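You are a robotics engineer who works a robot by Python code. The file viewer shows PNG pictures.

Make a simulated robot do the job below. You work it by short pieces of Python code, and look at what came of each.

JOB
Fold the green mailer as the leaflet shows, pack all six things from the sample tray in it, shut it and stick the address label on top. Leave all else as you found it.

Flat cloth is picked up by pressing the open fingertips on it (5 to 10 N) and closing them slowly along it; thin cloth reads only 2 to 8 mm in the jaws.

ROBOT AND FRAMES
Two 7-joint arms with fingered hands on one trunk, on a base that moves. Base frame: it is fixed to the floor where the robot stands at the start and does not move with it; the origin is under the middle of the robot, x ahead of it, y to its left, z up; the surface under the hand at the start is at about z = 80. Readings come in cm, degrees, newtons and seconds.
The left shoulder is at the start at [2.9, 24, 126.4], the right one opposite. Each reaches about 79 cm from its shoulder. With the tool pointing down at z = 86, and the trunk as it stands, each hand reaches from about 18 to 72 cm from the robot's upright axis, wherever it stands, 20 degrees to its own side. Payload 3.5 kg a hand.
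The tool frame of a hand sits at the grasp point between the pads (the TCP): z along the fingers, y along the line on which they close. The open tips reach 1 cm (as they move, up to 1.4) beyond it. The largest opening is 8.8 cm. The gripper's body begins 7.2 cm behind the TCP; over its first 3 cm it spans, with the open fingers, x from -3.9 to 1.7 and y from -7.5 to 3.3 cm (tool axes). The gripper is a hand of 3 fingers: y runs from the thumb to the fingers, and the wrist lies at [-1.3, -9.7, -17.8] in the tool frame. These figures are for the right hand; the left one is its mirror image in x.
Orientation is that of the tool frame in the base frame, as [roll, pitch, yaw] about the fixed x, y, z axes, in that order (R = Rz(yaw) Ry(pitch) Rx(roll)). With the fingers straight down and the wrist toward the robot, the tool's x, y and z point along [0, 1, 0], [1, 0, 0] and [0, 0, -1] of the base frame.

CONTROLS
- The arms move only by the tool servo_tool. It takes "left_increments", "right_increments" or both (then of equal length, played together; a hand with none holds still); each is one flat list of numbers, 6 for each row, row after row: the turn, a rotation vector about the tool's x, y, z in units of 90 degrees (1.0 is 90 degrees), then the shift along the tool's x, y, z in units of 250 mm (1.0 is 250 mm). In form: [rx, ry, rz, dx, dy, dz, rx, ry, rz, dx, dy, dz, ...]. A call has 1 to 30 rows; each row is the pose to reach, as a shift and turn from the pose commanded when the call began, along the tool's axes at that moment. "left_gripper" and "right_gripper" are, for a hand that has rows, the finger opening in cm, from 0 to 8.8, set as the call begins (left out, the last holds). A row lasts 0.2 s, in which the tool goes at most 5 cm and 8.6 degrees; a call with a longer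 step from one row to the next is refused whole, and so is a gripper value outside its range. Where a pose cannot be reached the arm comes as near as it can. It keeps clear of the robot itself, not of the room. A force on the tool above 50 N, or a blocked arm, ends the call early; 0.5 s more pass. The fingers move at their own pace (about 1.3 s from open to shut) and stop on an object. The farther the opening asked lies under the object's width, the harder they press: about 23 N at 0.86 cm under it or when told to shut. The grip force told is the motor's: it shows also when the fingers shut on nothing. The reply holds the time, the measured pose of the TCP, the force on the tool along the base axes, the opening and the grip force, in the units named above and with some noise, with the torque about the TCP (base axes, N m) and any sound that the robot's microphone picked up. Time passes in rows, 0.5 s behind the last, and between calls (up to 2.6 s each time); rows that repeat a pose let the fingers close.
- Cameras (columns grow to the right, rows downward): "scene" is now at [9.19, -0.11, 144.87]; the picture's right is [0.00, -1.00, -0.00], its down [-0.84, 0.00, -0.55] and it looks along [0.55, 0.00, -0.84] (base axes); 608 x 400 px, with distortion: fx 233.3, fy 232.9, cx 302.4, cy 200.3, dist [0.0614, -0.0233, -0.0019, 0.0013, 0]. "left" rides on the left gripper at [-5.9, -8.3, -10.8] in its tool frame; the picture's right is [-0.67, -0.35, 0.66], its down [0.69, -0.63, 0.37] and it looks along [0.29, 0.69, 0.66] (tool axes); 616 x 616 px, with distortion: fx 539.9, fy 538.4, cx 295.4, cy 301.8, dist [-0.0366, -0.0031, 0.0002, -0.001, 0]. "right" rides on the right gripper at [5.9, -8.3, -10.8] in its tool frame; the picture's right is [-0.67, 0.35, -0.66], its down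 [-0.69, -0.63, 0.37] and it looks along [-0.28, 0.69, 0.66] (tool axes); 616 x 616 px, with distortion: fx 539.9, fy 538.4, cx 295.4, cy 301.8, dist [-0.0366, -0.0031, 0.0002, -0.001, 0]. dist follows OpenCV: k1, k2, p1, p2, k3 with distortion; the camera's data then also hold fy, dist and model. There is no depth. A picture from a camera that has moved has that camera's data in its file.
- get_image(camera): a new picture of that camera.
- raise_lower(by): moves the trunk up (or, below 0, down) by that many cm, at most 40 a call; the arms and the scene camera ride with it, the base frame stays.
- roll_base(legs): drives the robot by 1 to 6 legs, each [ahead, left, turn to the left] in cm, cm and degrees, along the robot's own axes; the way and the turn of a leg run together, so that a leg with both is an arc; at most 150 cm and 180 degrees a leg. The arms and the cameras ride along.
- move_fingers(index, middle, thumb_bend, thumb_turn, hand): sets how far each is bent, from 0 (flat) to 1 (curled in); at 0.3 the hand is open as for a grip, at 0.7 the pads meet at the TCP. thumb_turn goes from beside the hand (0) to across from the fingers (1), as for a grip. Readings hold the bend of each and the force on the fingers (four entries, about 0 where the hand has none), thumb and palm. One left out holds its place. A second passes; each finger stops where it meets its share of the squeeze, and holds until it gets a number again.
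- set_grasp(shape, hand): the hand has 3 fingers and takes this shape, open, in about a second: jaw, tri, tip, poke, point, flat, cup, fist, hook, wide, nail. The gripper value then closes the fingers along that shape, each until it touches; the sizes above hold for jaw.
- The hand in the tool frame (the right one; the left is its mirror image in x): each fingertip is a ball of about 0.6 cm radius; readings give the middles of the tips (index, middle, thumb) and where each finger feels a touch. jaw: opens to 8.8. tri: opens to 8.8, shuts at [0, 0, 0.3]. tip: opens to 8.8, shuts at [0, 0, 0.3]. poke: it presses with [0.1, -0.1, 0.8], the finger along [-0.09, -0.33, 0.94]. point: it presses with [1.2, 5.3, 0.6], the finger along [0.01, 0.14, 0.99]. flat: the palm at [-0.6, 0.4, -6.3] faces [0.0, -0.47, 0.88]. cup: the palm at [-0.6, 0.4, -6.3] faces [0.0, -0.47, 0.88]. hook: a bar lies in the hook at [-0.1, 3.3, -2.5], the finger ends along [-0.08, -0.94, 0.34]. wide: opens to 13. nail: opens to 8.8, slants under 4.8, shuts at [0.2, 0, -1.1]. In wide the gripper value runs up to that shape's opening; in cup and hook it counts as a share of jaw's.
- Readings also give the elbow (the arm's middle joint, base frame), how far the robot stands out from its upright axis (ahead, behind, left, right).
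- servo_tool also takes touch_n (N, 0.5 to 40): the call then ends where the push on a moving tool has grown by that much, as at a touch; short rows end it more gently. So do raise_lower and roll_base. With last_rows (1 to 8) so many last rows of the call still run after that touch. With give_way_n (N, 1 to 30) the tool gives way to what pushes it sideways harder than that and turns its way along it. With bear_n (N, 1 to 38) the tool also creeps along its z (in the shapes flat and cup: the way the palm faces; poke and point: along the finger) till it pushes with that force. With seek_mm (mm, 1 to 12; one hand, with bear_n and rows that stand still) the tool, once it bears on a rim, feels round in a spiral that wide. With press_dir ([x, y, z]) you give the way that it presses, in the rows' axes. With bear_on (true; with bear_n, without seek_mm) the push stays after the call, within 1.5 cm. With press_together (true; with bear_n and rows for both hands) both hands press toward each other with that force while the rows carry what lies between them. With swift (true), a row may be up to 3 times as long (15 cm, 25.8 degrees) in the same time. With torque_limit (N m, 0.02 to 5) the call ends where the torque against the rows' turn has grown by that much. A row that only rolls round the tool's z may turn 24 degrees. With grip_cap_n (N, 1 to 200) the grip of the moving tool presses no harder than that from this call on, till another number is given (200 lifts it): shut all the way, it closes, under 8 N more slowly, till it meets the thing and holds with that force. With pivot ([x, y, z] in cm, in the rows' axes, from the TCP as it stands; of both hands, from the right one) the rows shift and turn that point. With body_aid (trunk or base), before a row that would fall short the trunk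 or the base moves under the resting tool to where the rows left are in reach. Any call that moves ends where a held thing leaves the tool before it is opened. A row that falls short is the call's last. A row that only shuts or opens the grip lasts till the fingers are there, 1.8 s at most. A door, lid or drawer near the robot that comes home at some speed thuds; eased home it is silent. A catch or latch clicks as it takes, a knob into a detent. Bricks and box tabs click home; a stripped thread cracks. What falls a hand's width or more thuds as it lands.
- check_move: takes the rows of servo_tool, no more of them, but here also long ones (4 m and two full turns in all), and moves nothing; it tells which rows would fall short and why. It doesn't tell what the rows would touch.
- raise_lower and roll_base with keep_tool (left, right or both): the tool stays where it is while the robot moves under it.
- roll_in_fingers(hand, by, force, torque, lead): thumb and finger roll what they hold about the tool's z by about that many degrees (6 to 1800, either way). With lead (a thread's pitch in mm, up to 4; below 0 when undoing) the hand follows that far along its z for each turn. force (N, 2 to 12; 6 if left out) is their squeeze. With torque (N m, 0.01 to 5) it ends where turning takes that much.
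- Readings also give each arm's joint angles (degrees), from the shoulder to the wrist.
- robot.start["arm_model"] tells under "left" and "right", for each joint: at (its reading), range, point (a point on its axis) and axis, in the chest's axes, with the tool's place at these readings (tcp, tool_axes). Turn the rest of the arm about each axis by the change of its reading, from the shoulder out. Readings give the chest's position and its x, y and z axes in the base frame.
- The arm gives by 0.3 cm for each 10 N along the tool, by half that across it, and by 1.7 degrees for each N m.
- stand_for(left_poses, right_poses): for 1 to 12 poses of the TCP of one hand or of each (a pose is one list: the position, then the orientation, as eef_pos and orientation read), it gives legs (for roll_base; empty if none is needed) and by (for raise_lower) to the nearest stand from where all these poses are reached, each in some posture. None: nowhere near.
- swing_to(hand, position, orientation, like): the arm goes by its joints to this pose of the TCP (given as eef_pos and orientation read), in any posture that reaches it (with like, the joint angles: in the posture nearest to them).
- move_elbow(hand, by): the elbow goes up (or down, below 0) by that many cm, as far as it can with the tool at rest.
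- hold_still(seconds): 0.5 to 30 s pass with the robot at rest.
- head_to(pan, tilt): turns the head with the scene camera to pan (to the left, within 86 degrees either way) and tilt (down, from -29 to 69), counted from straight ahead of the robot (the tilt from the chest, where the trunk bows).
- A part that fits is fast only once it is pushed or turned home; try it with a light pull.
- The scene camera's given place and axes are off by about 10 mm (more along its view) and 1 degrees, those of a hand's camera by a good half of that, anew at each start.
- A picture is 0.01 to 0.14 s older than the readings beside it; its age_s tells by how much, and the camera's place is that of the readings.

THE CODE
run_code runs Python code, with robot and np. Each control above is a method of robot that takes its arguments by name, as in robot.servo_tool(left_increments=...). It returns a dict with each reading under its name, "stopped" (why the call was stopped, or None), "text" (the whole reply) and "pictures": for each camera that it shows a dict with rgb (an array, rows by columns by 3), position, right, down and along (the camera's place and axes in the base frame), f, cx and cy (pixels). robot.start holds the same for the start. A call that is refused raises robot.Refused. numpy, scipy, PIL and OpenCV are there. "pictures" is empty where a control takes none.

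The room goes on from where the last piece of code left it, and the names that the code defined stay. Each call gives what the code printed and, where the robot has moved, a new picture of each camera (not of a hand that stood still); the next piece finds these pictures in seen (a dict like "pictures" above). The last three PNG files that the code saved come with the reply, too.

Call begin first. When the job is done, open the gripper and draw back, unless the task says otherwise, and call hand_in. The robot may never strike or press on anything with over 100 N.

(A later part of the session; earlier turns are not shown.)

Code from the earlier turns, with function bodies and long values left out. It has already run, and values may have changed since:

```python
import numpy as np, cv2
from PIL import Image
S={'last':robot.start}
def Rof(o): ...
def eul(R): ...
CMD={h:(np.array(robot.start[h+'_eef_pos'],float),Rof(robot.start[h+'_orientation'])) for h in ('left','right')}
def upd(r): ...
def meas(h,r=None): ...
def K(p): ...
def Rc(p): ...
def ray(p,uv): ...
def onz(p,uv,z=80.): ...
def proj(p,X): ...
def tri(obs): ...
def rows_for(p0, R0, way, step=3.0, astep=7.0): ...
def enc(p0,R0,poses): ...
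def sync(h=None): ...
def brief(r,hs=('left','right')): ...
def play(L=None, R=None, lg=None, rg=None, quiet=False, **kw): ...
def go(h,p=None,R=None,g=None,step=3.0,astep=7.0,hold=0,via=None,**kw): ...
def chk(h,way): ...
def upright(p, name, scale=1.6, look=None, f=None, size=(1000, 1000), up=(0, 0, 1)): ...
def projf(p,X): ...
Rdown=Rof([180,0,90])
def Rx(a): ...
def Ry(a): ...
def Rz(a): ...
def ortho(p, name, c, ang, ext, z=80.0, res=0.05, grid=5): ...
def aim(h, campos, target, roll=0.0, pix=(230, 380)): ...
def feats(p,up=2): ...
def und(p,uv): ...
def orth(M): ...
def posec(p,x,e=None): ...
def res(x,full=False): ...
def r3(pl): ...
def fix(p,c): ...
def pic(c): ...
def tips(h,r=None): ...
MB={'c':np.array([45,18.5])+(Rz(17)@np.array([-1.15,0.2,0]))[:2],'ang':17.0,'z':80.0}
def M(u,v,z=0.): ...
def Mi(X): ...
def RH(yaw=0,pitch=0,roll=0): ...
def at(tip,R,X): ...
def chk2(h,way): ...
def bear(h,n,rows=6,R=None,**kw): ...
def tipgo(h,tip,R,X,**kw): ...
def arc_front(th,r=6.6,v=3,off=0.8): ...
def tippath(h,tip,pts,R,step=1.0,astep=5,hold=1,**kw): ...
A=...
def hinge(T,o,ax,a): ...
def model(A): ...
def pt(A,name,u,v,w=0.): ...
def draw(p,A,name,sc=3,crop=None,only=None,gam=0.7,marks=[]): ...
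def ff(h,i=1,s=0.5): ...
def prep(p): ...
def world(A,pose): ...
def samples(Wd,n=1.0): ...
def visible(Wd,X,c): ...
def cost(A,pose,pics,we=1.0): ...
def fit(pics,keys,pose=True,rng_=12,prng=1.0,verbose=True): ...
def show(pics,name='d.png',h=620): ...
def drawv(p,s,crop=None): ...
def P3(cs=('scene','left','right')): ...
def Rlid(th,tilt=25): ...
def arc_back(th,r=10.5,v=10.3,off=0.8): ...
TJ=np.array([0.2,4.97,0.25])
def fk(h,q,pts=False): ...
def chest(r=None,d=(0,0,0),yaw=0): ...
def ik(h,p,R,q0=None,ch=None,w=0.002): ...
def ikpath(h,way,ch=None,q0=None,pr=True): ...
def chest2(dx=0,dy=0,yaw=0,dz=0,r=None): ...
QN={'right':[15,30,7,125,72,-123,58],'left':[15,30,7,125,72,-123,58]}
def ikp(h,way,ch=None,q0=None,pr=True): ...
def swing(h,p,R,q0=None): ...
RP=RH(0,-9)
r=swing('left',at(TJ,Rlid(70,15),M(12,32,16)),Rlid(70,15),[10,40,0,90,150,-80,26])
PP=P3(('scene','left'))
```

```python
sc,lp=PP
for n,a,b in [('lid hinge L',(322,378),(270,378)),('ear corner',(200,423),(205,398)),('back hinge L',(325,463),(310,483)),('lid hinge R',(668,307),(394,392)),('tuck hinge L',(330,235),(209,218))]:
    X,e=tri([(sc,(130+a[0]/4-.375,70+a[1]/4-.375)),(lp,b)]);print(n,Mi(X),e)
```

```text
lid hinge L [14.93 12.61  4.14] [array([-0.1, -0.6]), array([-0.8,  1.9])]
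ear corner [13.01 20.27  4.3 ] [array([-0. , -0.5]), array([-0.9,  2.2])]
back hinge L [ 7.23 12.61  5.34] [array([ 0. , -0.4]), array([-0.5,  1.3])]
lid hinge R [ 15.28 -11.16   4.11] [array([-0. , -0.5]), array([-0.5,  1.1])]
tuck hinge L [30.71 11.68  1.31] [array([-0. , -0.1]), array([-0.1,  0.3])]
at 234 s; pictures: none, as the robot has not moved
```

```python
r=go('right',M(-7.6,-3.2,18),RH(0,-2),step=0.8,astep=1)
Q=Rlid(5,20)
chk2('left',[(at(TJ,Q,M(17.8,27,8)),Q),(at(TJ,Q,M(17.8,25,3.4)),Q),(at(TJ,Q,M(17.8,10,3.4)),Q)])
r=tipgo('left',TJ,Q,(17.8,27,8),g=8.8)
r=tipgo('left',TJ,Q,(17.8,23,3.4),step=1,touch_n=4)
print(Mi(tips('left')),r['left_joint angles'],Mi(r['left_elbow']))
PP=P3(('scene','left'));
Image.fromarray(draw(PP[0],None,None,sc=4,crop=(60,70,400,280))).save('d.png')
```

```text
R pos [28.88, 10.87, 94.28] ori [175.9, 0.0, 104.1] F [-0.6, -0.6, -1.1] w 0.01 gf 12.3
  >> right hand out of reach, approached as far as the arm can: row 1 (row 1: the arm would meet the robot's body; short by 0.3 cm and 0.0 degrees)
every row is in reach
L pos [45.96, 48.34, 92.6] ori [-70.0, 4.7, -166.3] F [-0.4, -0.2, 0.2] w 8.24 gf 0.1
L pos [46.93, 44.43, 87.93] ori [-69.9, 4.9, -166.2] F [-0.2, -0.1, -0.7] w 8.24 gf 0.0
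[[18.44 23.06  3.91]
 [17.03 22.93  3.28]
 [17.16 26.61 12.61]] [26.4, 44.4, 5.2, 52.5, 150.4, -113.7, 114.3] [-11.93  39.96  16.81]
at 240 s; pictures: scene, right, left, d.png
```

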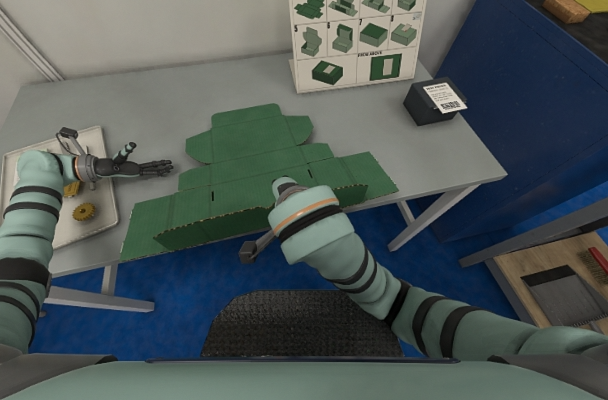

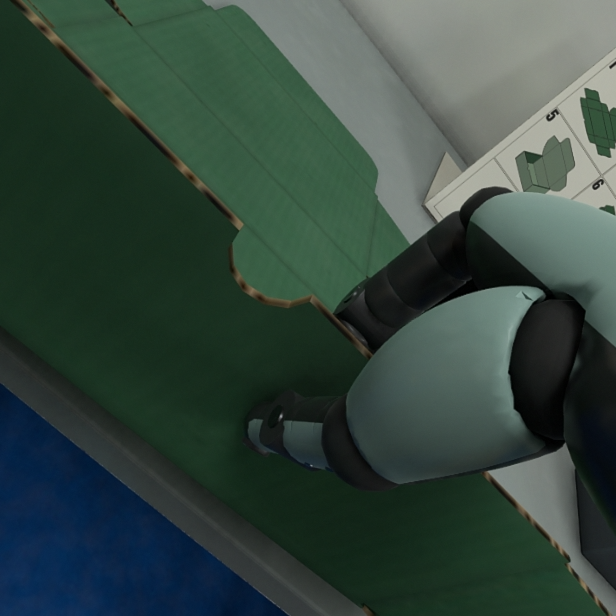

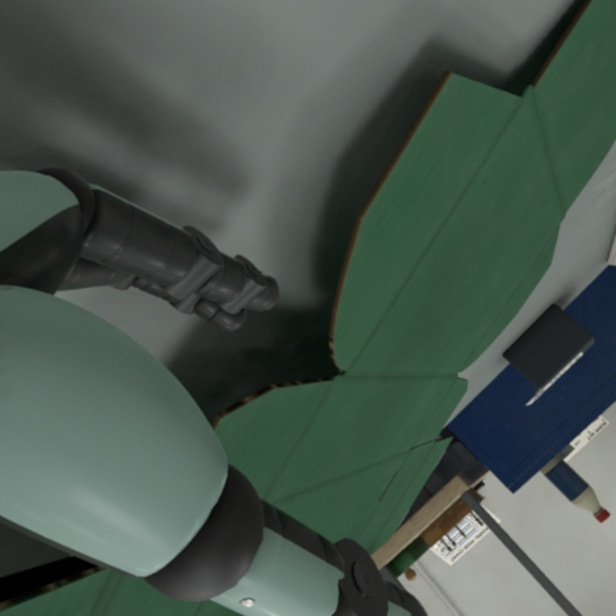

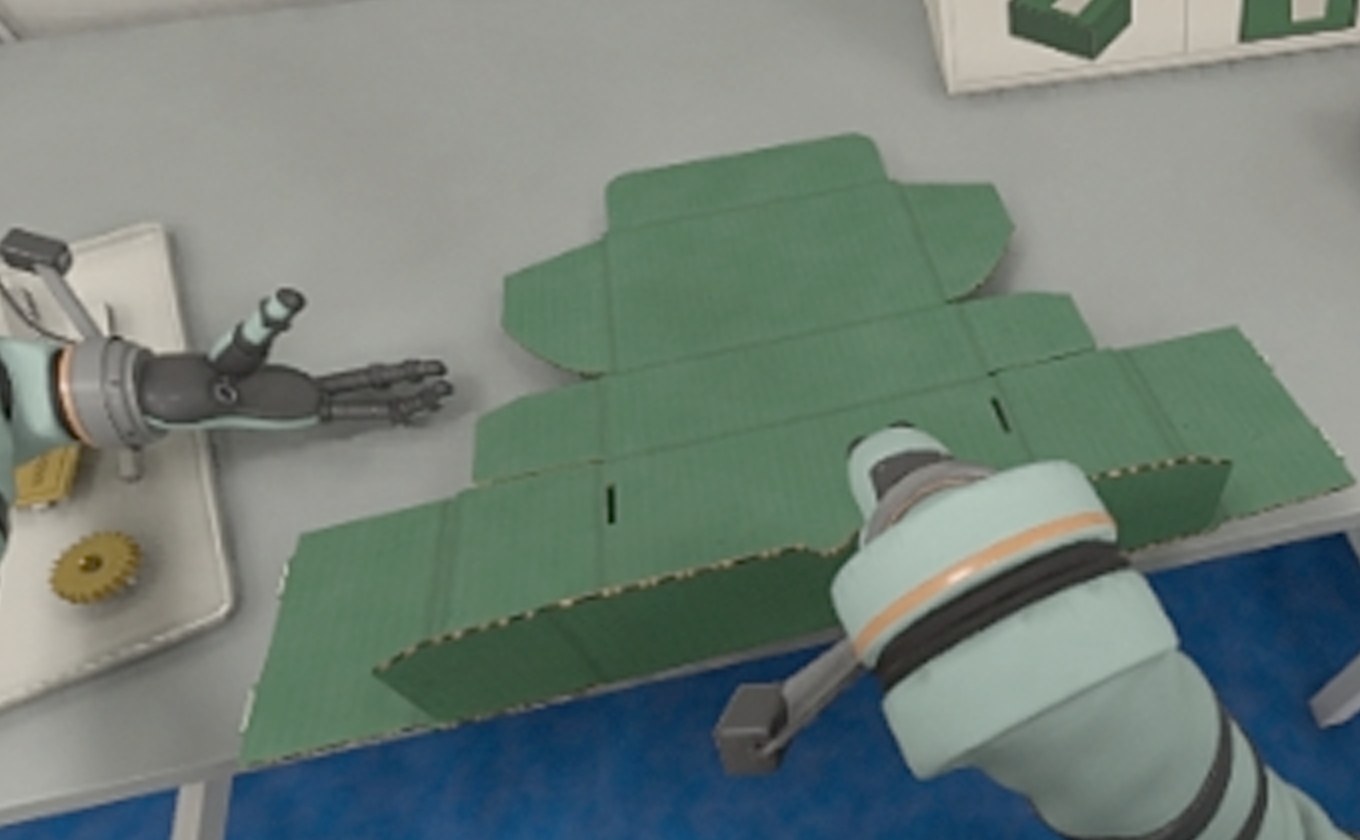

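```python
sync('right');print(S['last']['right_joint angles'],Mi(S['last']['right_elbow']))
r=upd(robot.move_elbow(hand='right',by=4));print(r['stopped'],r['right_joint angles'],Mi(r['right_elbow']));sync('right')
for u,z,pt_,yw in [(-7.6,18,-2,0),(-7.6,18,-8,0),(-6,18,-4,0),(-5,18,-4,0)]:
    chk2('right',[(M(u,-3.2,z),RH(yw,pt_))])
```

```text
[26.9, -7.7, -48.6, 133.4, 54.5, -164.6, 104.2] [-28.94 -18.32   8.64]
None [26.9, -7.6, -48.6, 133.5, 54.5, -164.6, 104.2] [-28.94 -18.32   8.64]
right hand would fall short: row 1 (row 1: the arm would meet the robot's body; short by 3.8 cm and 2.0 degrees; another posture of the arm reaches the last pose; with body_aid the robot looks for a place from which the rows are in reach)
right hand would fall short: row 1 (row 1: the arm would meet the robot's body; short by 3.8 cm and 4.0 degrees; another posture of the arm reaches the last pose; with body_aid the robot looks for a place from which the rows are in reach)
right hand would fall short: row 1 (row 1: the arm would meet the robot's body; short by 4.3 cm and 0.0 degrees; another posture of the arm reaches the last pose; with body_aid the robot looks for a place from which the rows are in reach)
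right hand would fall short: row 1 (row 1: the arm would meet the robot's body; short by 4.9 cm and 0.0 degrees; another posture of the arm reaches the last pose; with body_aid the robot looks for a place from which the rows are in reach)
at 241 s; pictures: scene
```

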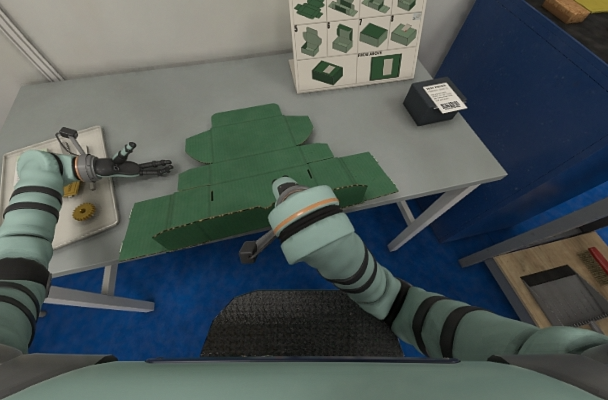

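```python
print(ikpath('left',[(at(TJ,Q,M(17.8,10,3.4)),Q),(at(TJ,Q,M(18.5,10,4.4)),Q)],chest(d=(-1.2,0,4))))
r=upd(robot.raise_lower(by=4,keep_tool='left'));brief(r);sync()
print(Mi(tips('left')),Mi(meas('right')[0]))
PP=P3(('scene','left'))
Image.fromarray(draw(PP[0],None,None,sc=4,crop=(60,70,400,280))).save('d.png')
```

```text
[ 30  31   0  56 133 -96 109] err 0.0 0 elb [-12.  34.  17.] w5 [16. 32. 11.] w6 [16. 27.  9.]
[ 32  31   0  56 133 -96 110] err 0.0 0 elb [-11.  34.  18.] w5 [17. 32. 12.] w6 [17. 27. 10.]
0.0006980669337065936
L pos [46.94, 44.43, 87.92] ori [-69.9, 4.9, -166.3] F [-0.3, 0.3, 0.3] w 8.24 gf 0.1
R pos [28.82, 10.84, 98.23] ori [176.2, 0.1, 104.0] F [0.3, 0.0, -1.2] w 0.01 gf 11.6
[[18.45 23.05  3.9 ]
 [17.04 22.93  3.27]
 [17.17 26.61 12.6 ]] [-8.14 -3.26 18.23]
at 242 s; pictures: scene, right, d.png
```

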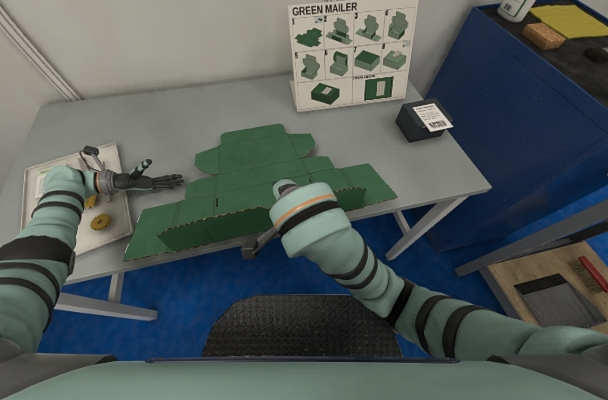

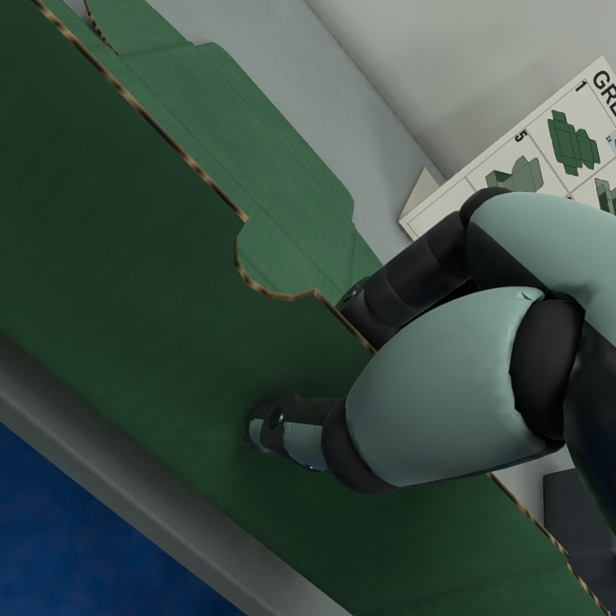

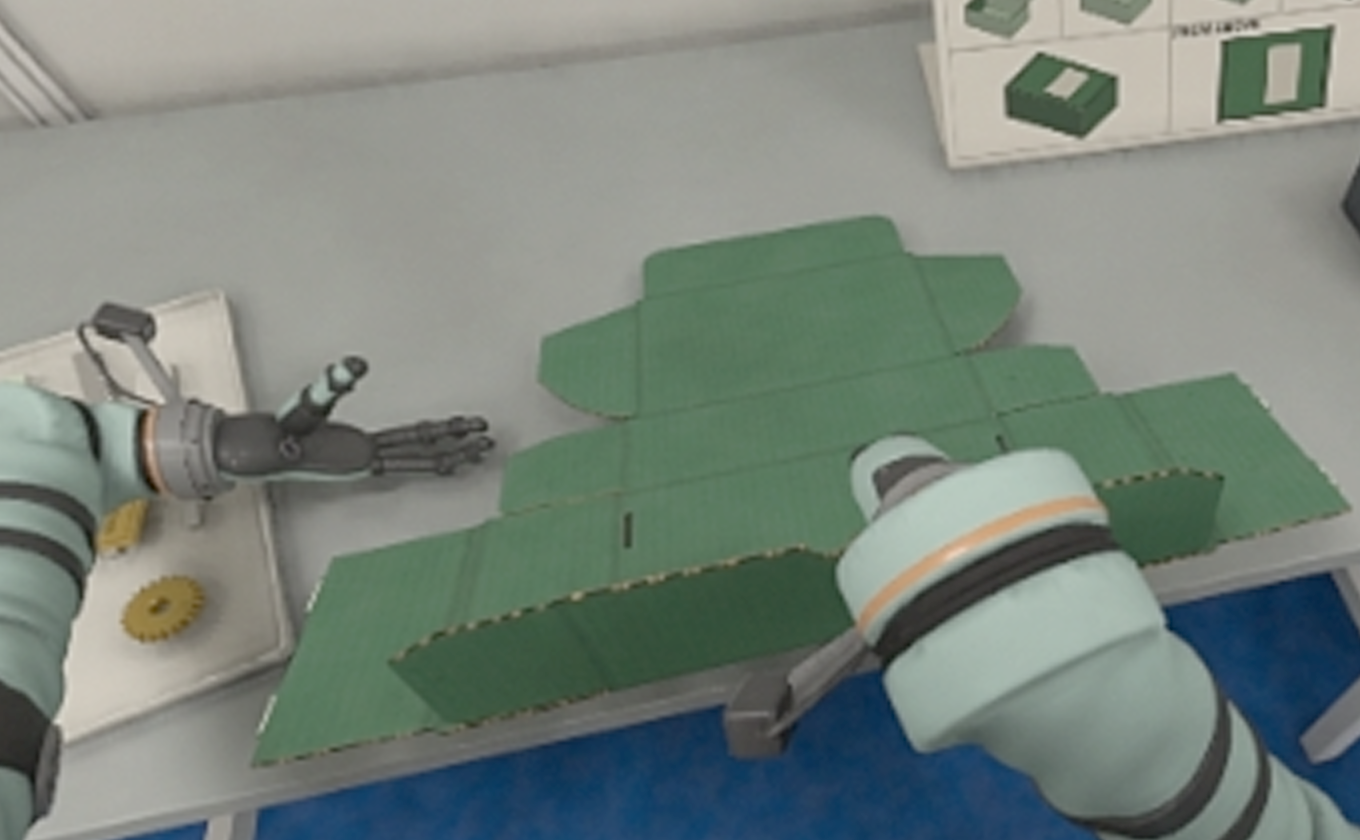

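```python
Q=Rlid(-3,17)
r=tipgo('left',TJ,Q,(17.6,21,3.0),step=1,touch_n=4)
r=tipgo('left',TJ,Q,(17.6,10,3.0),step=0.8,touch_n=3)
print(Mi(tips('left')),r['left_finger forces'])
PP=P3(('scene','left'))
Image.fromarray(draw(PP[0],None,None,sc=4,crop=(100,100,400,280))).save('d.png')
```

```text
L pos [48.03, 42.38, 87.88] ori [-73.3, -2.8, -166.0] F [-0.4, -0.5, -0.4] w 8.24 gf 0.1
L pos [50.8, 31.61, 87.81] ori [-73.3, -2.8, -165.8] F [0.4, 0.2, 0.6] w 8.24 gf 0.1
[[18.56  9.93  3.6 ]
 [17.08  9.83  3.16]
 [18.44 12.96 12.59]] [0.0, 0.1, 0.0, 0.0, 0.0, 0.2]
at 248 s; pictures: scene, left, d.png
```

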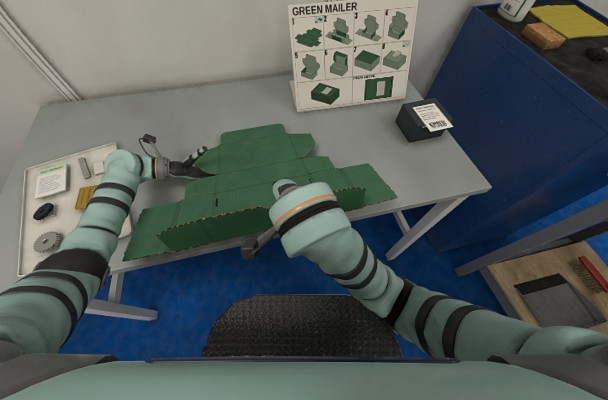

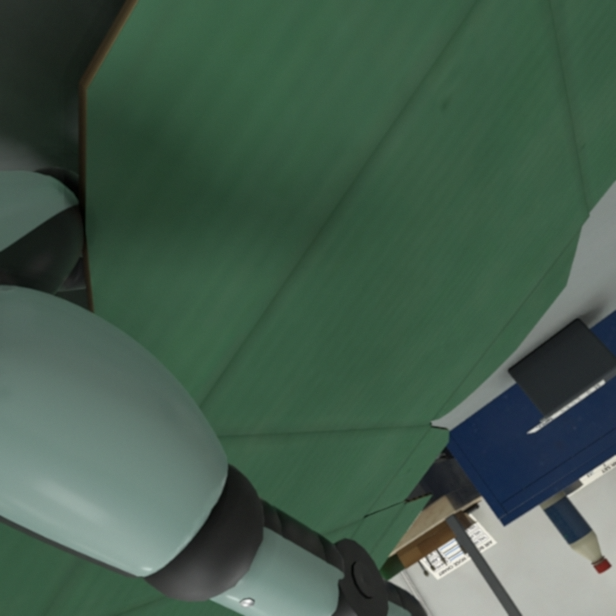

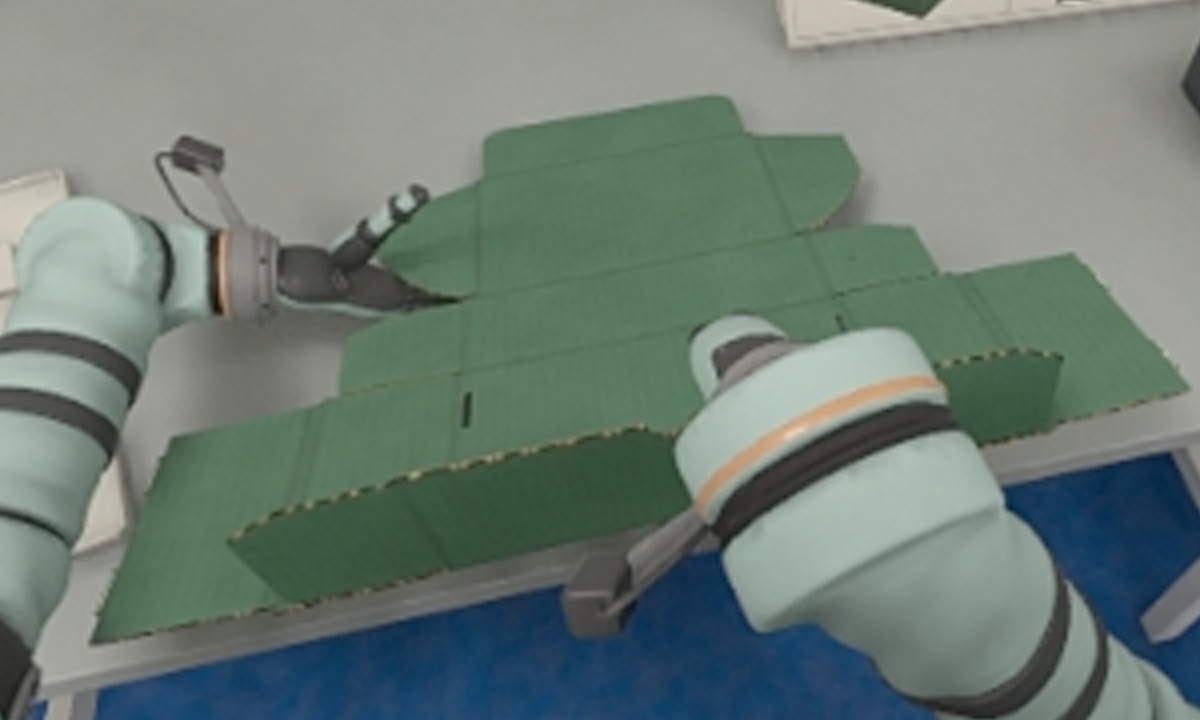

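```python
r=go('right',M(-8.6,-3.2,9),RH(0,-7),step=1,astep=1)
r=go('right',M(-9.1,-3.2,5.0),RH(0,-11),step=0.6,astep=1,touch_n=4)
print(r['left_finger forces'],r['left_contact_force'])
r=go('right',g=4,hold=3,grip_cap_n=200)
r=go('right',M(-10,-3.2,12),RH(0,-9))
r=go('right',M(-2,-12,14),RH(60,0),g=8.8)
PP=P3()
A.update(pitch=-4,B=12,L=-4,dz=0)
for i in range(2): fit(PP,['pitch','B','L','F','Dl','eBl'],rng_=8)
show(PP,h=520)
```

```text
R pos [28.27, 10.97, 89.04] ori [173.2, -0.2, 104.2] F [0.0, -0.4, -0.3] w 0.01 gf 11.5
R pos [27.84, 10.78, 85.2] ori [169.2, 0.3, 103.9] F [-0.4, 0.4, -0.2] w 0.01 gf 12.1
[0.1, 0.7, 0.0, 0.0, 0.0, 0.1] [0.4, -0.4, -1.3]
R pos [27.86, 10.74, 85.2] ori [169.3, 0.2, 104.0] F [-0.1, 0.0, -0.5] w 3.71 gf 0.1
R pos [26.96, 10.53, 92.15] ori [171.2, 0.0, 104.3] F [0.2, 0.1, -0.7] w 3.71 gf 0.1
R pos [36.91, 3.8, 94.02] ori [-179.9, -0.1, 164.1] F [0.1, 0.2, 0.9] w 8.12 gf 0.0
pose [35.56 16.76 13.5 ] {'pitch': -4.0, 'B': 11.0, 'L': -5.0, 'F': 81.5, 'Dl': 1.8, 'eBl': 4.7} -2261.0
pose [35.56 16.76 13.5 ] {'pitch': -4.0, 'B': 11.0, 'L': -5.0, 'F': 81.5, 'Dl': 1.8, 'eBl': 4.7} -2261.0
at 260 s; pictures: scene, right, d.png
```

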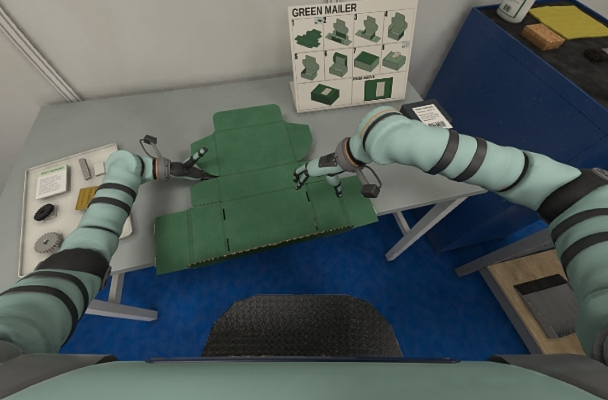

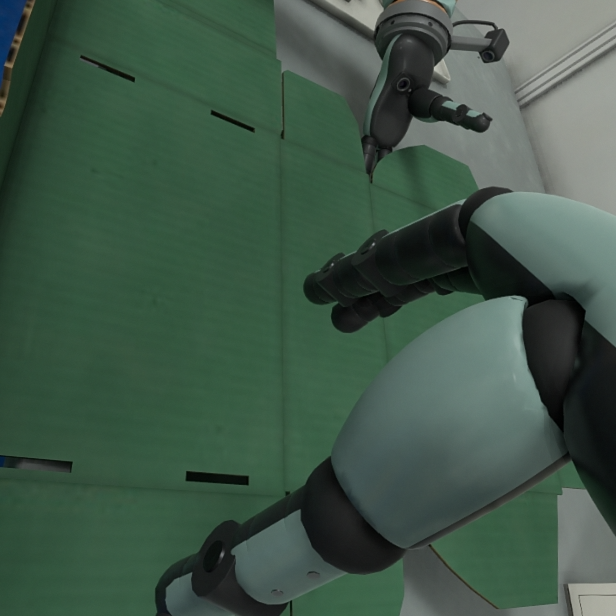

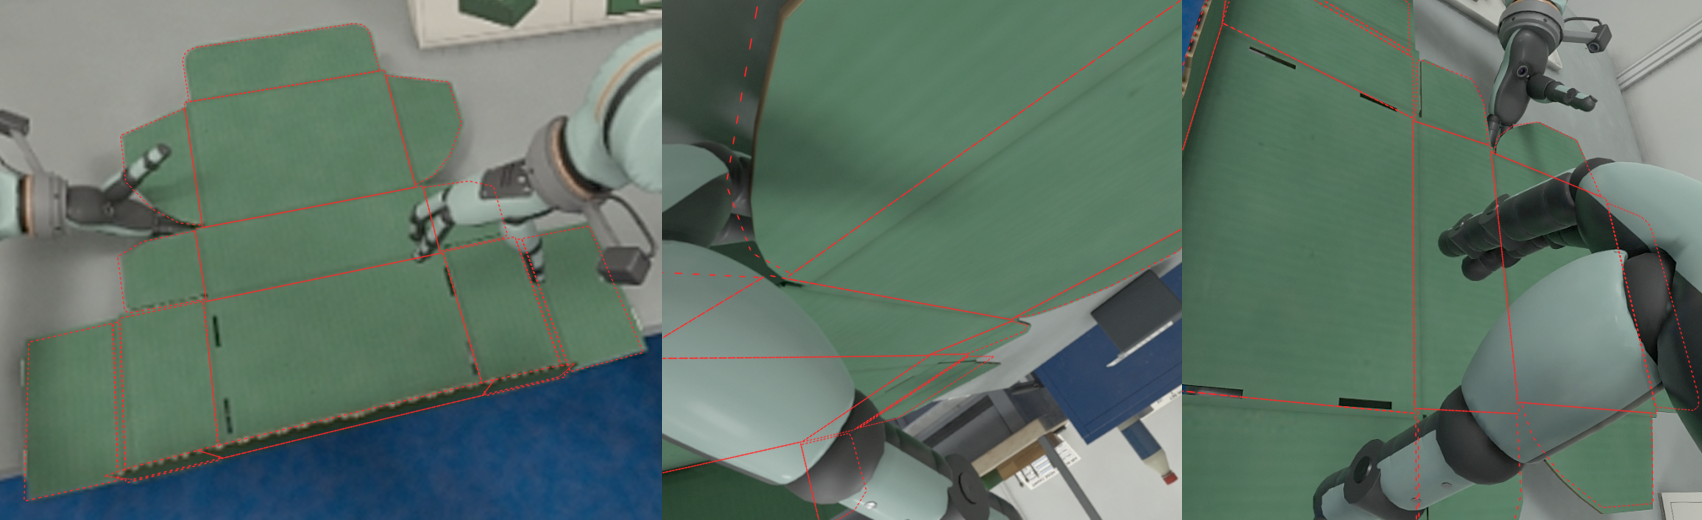

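```python
RHOLD=Rz(MB['ang'])@Ry(-14)@Rz(82)@Rdown@Rx(-1.5)
chk2('right',[(M(2.5,2,8),RHOLD),(M(2.5,2,1),RHOLD)])
r=go('right',M(2.5,2,6),RHOLD)
r=go('right',M(2.5,2,1.4),RHOLD,step=0.5,touch_n=7)
r=bear('right',12,press_dir=[float(a) for a in RHOLD.T@np.array([0,0,-1.])])
print(Mi(tips('right')),r['right_finger forces'],r['left_finger forces'])
PP=P3()
A.update(pitch=0,B=20,L=-4,dz=0)
for i in range(2): fit(PP,['B','L','F'],rng_=8)
show(PP,h=520)
```

```text
every row is in reach
R pos [37.53, 19.32, 86.09] ori [176.7, 13.8, -174.4] F [0.6, 0.5, 0.8] w 8.13 gf 0.0
R pos [37.54, 19.46, 81.69] ori [177.0, 13.6, -174.7] F [-1.0, 1.5, 6.6] w 8.13 gf 0.2
R pos [37.54, 19.33, 81.42] ori [177.5, 14.0, -174.4] F [0.5, -0.8, 10.4] w 7.9 gf 0.1
[[ 2.72  6.86  1.2 ]
 [ 4.13  6.82  1.56]
 [ 1.9  -2.91  1.15]] [0.1, 0.0, 0.0, 0.0, 10.5, 0.0] [1.9, 1.4, 0.1, 0.0, 0.1, 0.0]
pose [35.53 16.55 13.8 ] {'B': 24.0, 'L': -4.0, 'F': 71.5} -1475.9
pose [35.53 16.55 13.8 ] {'B': 24.0, 'L': -4.0, 'F': 71.5} -1475.9
at 269 s; pictures: scene, right, d.png
```

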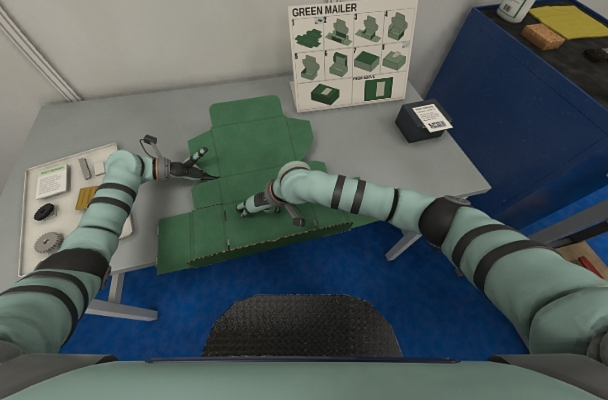

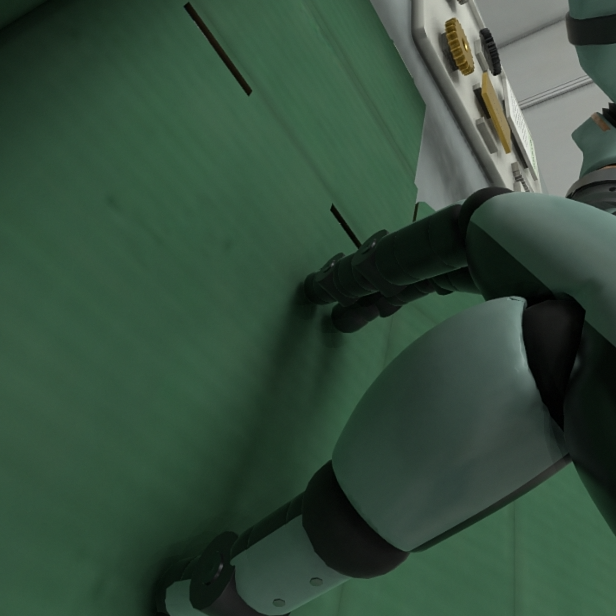

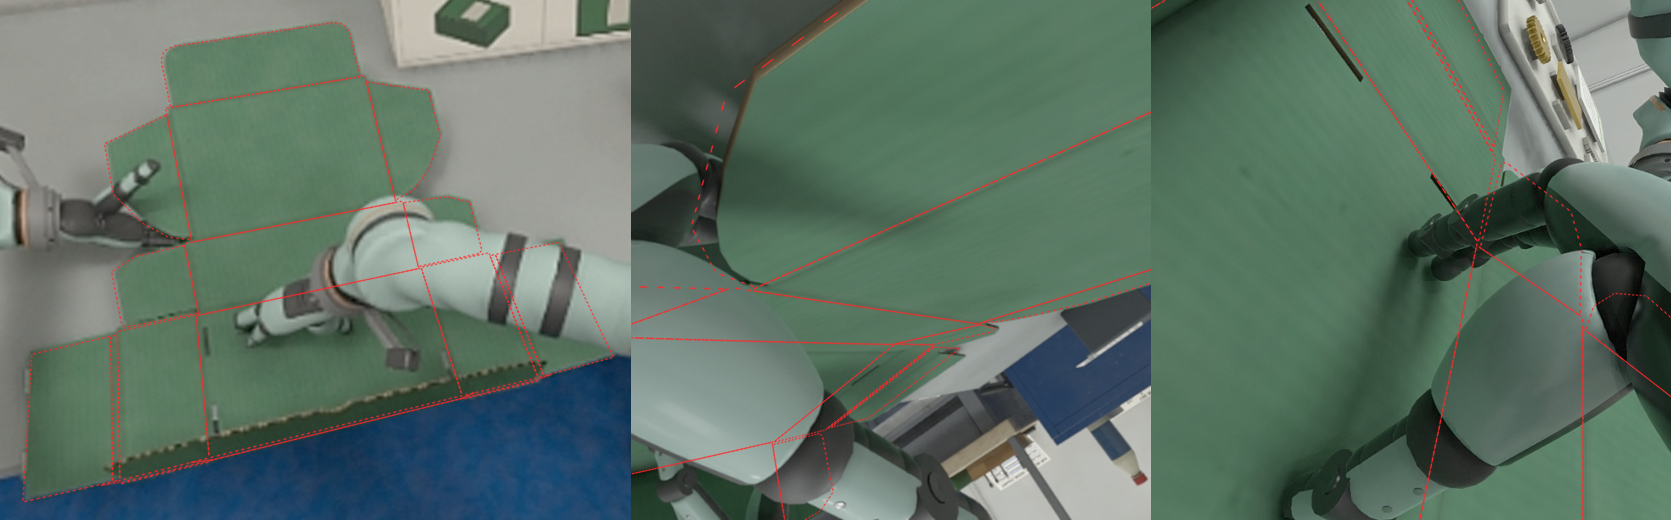

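```python
A['F']=81
RHOLD=RHOLD@Rx(3.2)
r=bear('right',14,R=RHOLD,press_dir=[float(a) for a in RHOLD.T@np.array([0,0,-1.])])
print(Mi(tips('right')),r['right_finger forces'])
ths=list(range(28,61,4))
r=tippath('left',TJ,[arc_back(t,r=10.3,v=9.9) for t in ths],[Rlid(min(t-12,75),17) for t in ths],step=0.8,astep=4)
print(Mi(tips('left')),r['left_finger forces'],r['right_finger forces'],r['right_contact_force'])
PP=P3()
A.update(pitch=0,B=60,L=0,dz=0)
for i in range(1): fit(PP,['B','L'],rng_=8)
show(PP,h=520)
```

```text
R pos [37.64, 19.37, 80.99] ori [179.2, 13.7, -174.8] F [2.5, -2.0, 13.1] w 7.88 gf 0.0
[[ 2.97  7.09  0.75]
 [ 4.39  7.01  0.98]
 [ 2.05 -2.58  0.93]] [1.7, 2.0, 0.0, 0.1, 10.8, 0.0]
L pos [43.16, 30.35, 92.0] ori [-73.2, 47.9, -165.9] F [2.4, -0.7, -1.9] w 8.44 gf 0.1
[[13.87 10.03  9.88]
 [13.54  9.9   8.24]
 [ 7.14 12.95 15.21]] [2.7, 0.1, 0.0, 0.0, 0.1, 0.0] [8.2, 0.0, 0.1, 0.1, 6.7, 0.0] [0.1, 0.9, 14.4]
pose [35.4  16.36 14.65] {'B': 61.3, 'L': 1.9} -1541.2
at 278 s; pictures: scene, left, d.png
```

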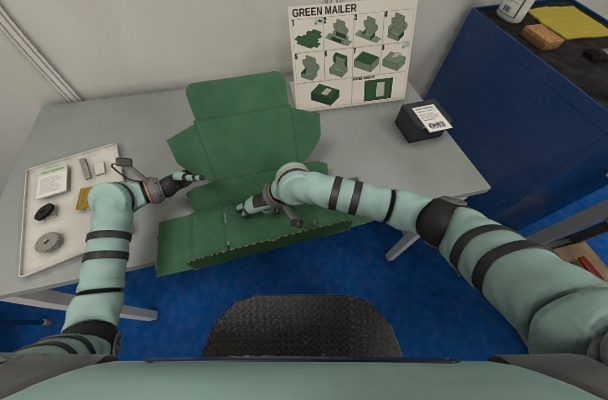

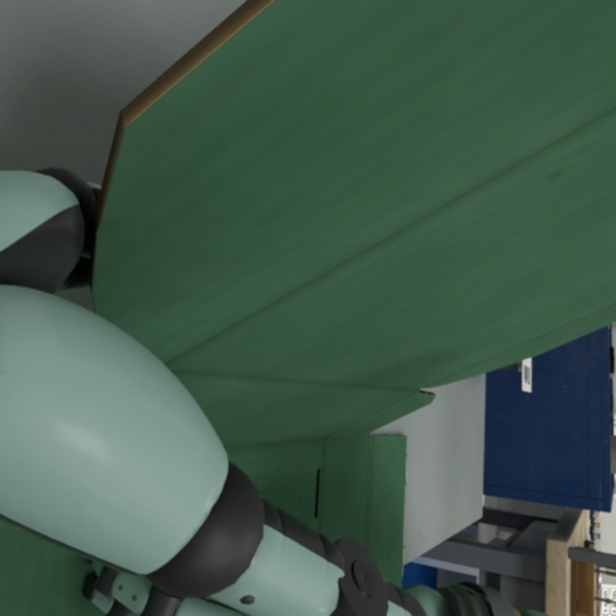

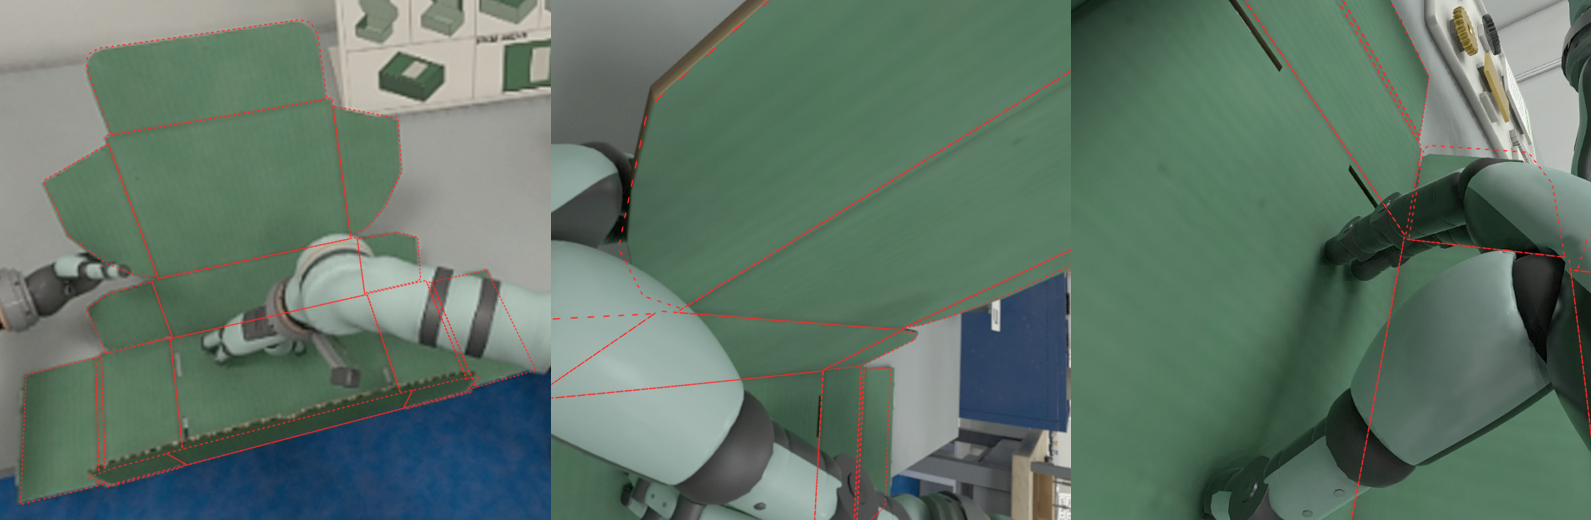

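```python
ths=list(range(64,97,4))
r=tippath('left',TJ,[arc_back(t,r=10.3,v=9.9) for t in ths],[Rlid(min(t-12,75),17) for t in ths],step=0.8,astep=4)
print(Mi(tips('left')),r['left_finger forces'],r['right_finger forces'],r['right_contact_force'],r['left_joint angles'],Mi(r['left_elbow']))
r=upd(robot.hold_still(seconds=4));print(r['left_finger forces'])
PP=P3()
A.update(pitch=0,B=96,L=0,dz=0)
for i in range(1): fit(PP,['B','L'],rng_=8)
show(PP,h=520)
```

```text
L pos [35.9, 28.42, 92.12] ori [-73.7, 75.1, -165.4] F [1.9, 0.4, -0.6] w 8.56 gf 0.0
[[ 7.33 10.05 11.59]
 [ 7.79  9.87 10.07]
 [-1.09 12.89 13.35]] [1.6, 0.0, 0.0, 0.1, 0.0, 0.1] [1.1, 0.4, 0.0, 0.0, 11.7, 0.1] [-1.0, 1.2, 12.5] [-3.6, 12.3, 16.0, 103.3, 119.0, -82.2, 48.5] [-29.87  31.16  10.58]
[1.4, 0.0, 0.0, 0.0, 0.0, 0.0]
pose [35.52 16.63 14.52] {'B': 99.3, 'L': 0.5} -1165.0
at 289 s; pictures: scene, left, d.png
```

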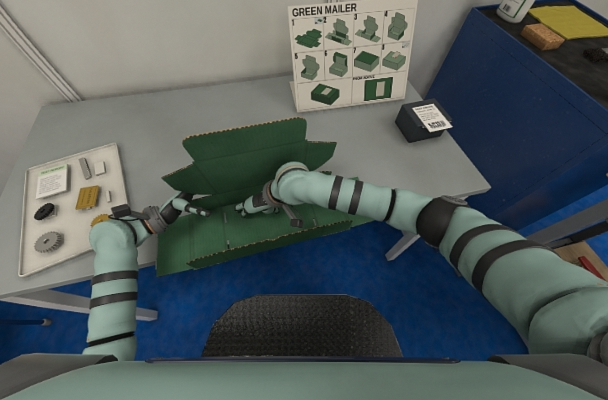

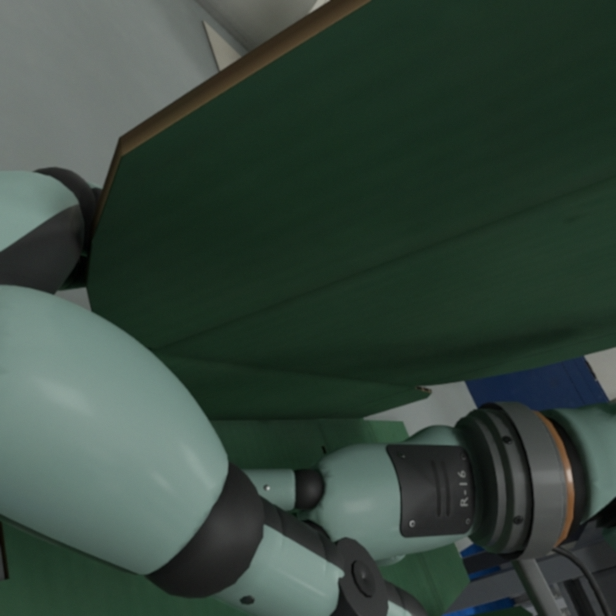

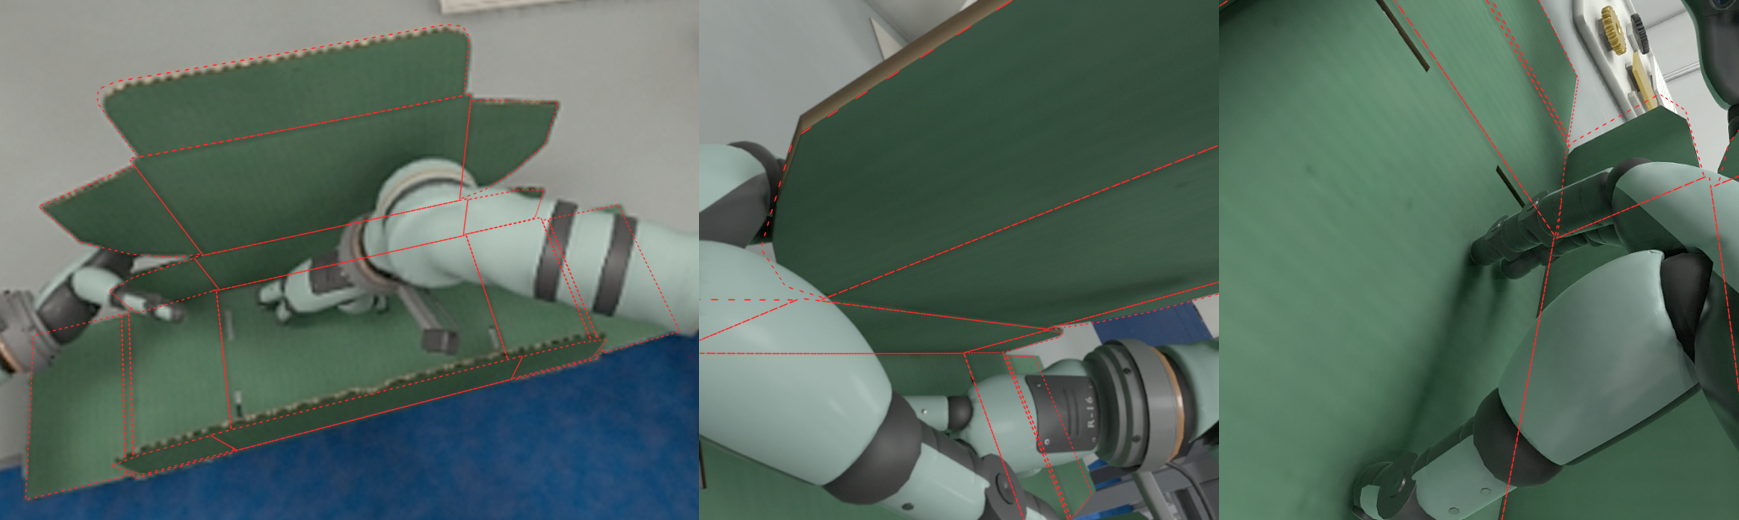

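```python
ths=list(range(92,59,-4))
r=tippath('left',TJ,[arc_back(t,r=10.3,v=9.9) for t in ths],[Rlid(min(t-12,75),17) for t in ths],step=1.2,astep=5)
print(r['left_finger forces'])
r=go('right',CMD['right'][0]+[0,0,2.0],quiet=True)
RHOLD2=Rz(MB['ang'])@Ry(-8)@Rz(85)@Rdown@Rx(1.5)
r=go('right',M(-1.5,-14,3.3),RHOLD2,step=2)
r=go('right',M(-1.5,-14,1.4),RHOLD2,step=0.6)
r=bear('right',14,press_dir=[float(a) for a in RHOLD2.T@np.array([0,0,-1.])])
print(Mi(tips('right')),r['right_finger forces'])
PP=P3(('scene','left'))
A.update(pitch=0,B=66,L=0,dz=0)
for i in range(1): fit(PP,['B','L','F'],rng_=8)
show(PP,h=520)
```

```text
L pos [43.03, 30.48, 92.1] ori [-73.3, 48.2, -165.6] F [0.6, 0.6, -0.2] w 8.75 gf 0.1
[0.1, 0.0, 0.1, 0.1, 0.1, 0.0]
R pos [37.4, 2.67, 82.82] ori [-179.7, 8.1, -171.1] F [0.5, 0.0, 0.2] w 7.92 gf 0.1
R pos [37.46, 2.6, 81.04] ori [179.9, 8.2, -171.1] F [0.2, -1.5, 5.0] w 7.89 gf 0.0
R pos [37.46, 2.62, 81.03] ori [179.1, 8.4, -171.3] F [1.3, -3.6, 13.9] w 7.96 gf 0.0
[[ -1.61  -9.11   0.8 ]
 [ -0.21  -9.22   0.92]
 [ -2.12 -19.03   0.8 ]] [0.1, 13.4, 0.0, 0.1, 0.6, 0.1]
pose [35.21 16.23 14.72] {'B': 66.0, 'L': 0.5, 'F': 72.0} -1646.5
at 300 s; pictures: scene, right, left, d.png
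```

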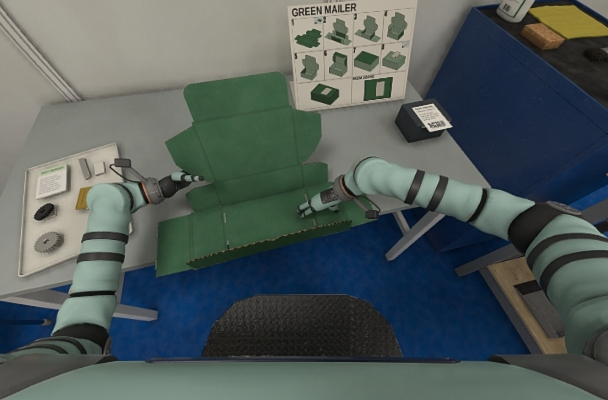

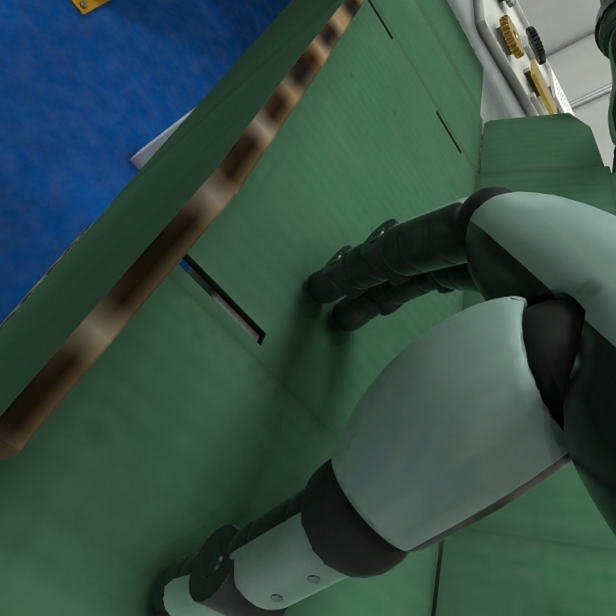

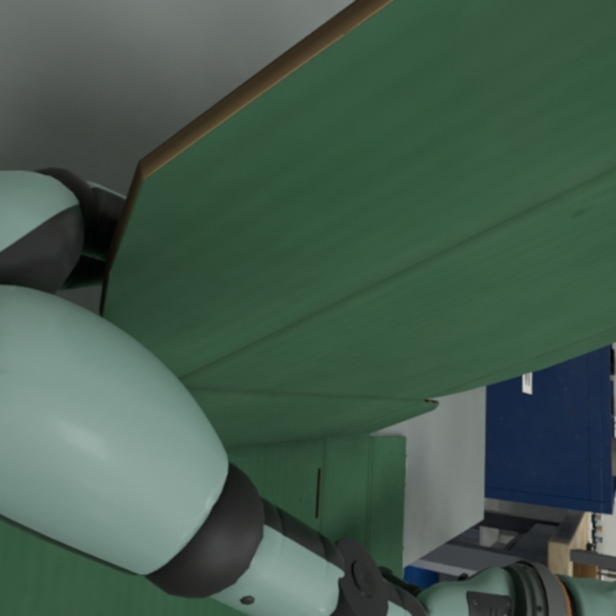

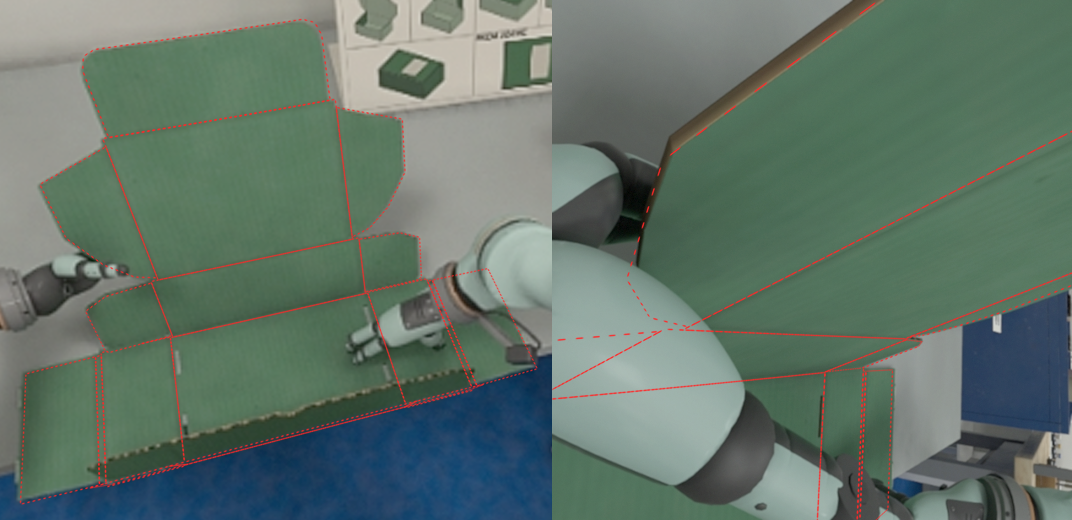

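```python
A['F']=81
def lidfold(ths,**kw): return tippath('left',TJ,[arc_back(t,r=10.3,v=9.9) for t in ths],[Rlid(min(t-12,78),17) for t in ths],step=1.0,astep=4,**kw)
r=lidfold(list(range(64,116,4))+[115])
print(r['left_finger forces'],r['right_contact_force'])
r=upd(robot.hold_still(seconds=8));print(r['left_finger forces'])
PP=P3(('scene','left'));A.update(B=118);fit(PP,['B','L'],rng_=8);show(PP,'d0.png',h=450)
r=lidfold(list(range(110,76,-4)))
PP=P3(('scene','left'));A.update(B=90);fit(PP,['B','L'],rng_=8);show(PP,h=450)
```

```text
L pos [32.42, 27.45, 91.15] ori [-73.8, 78.3, -165.6] F [0.7, 2.7, -0.3] w 8.81 gf 0.1
[0.0, 2.9, 0.0, 0.0, 0.0, 1.2] [-0.1, -2.7, 14.4]
[0.0, 1.8, 0.1, 0.0, 0.1, 1.2]
pose [35.48 16.78 14.42] {'B': 115.3, 'L': -0.4} -950.4
L pos [39.43, 29.68, 92.45] ori [-72.9, 66.0, -165.0] F [-0.2, 0.1, 1.1] w 8.77 gf 0.0
pose [35.31 16.8  15.4 ] {'B': 89.5, 'L': -1.4} -1358.6
at 319 s; pictures: scene, left, d0.png, d.png
```

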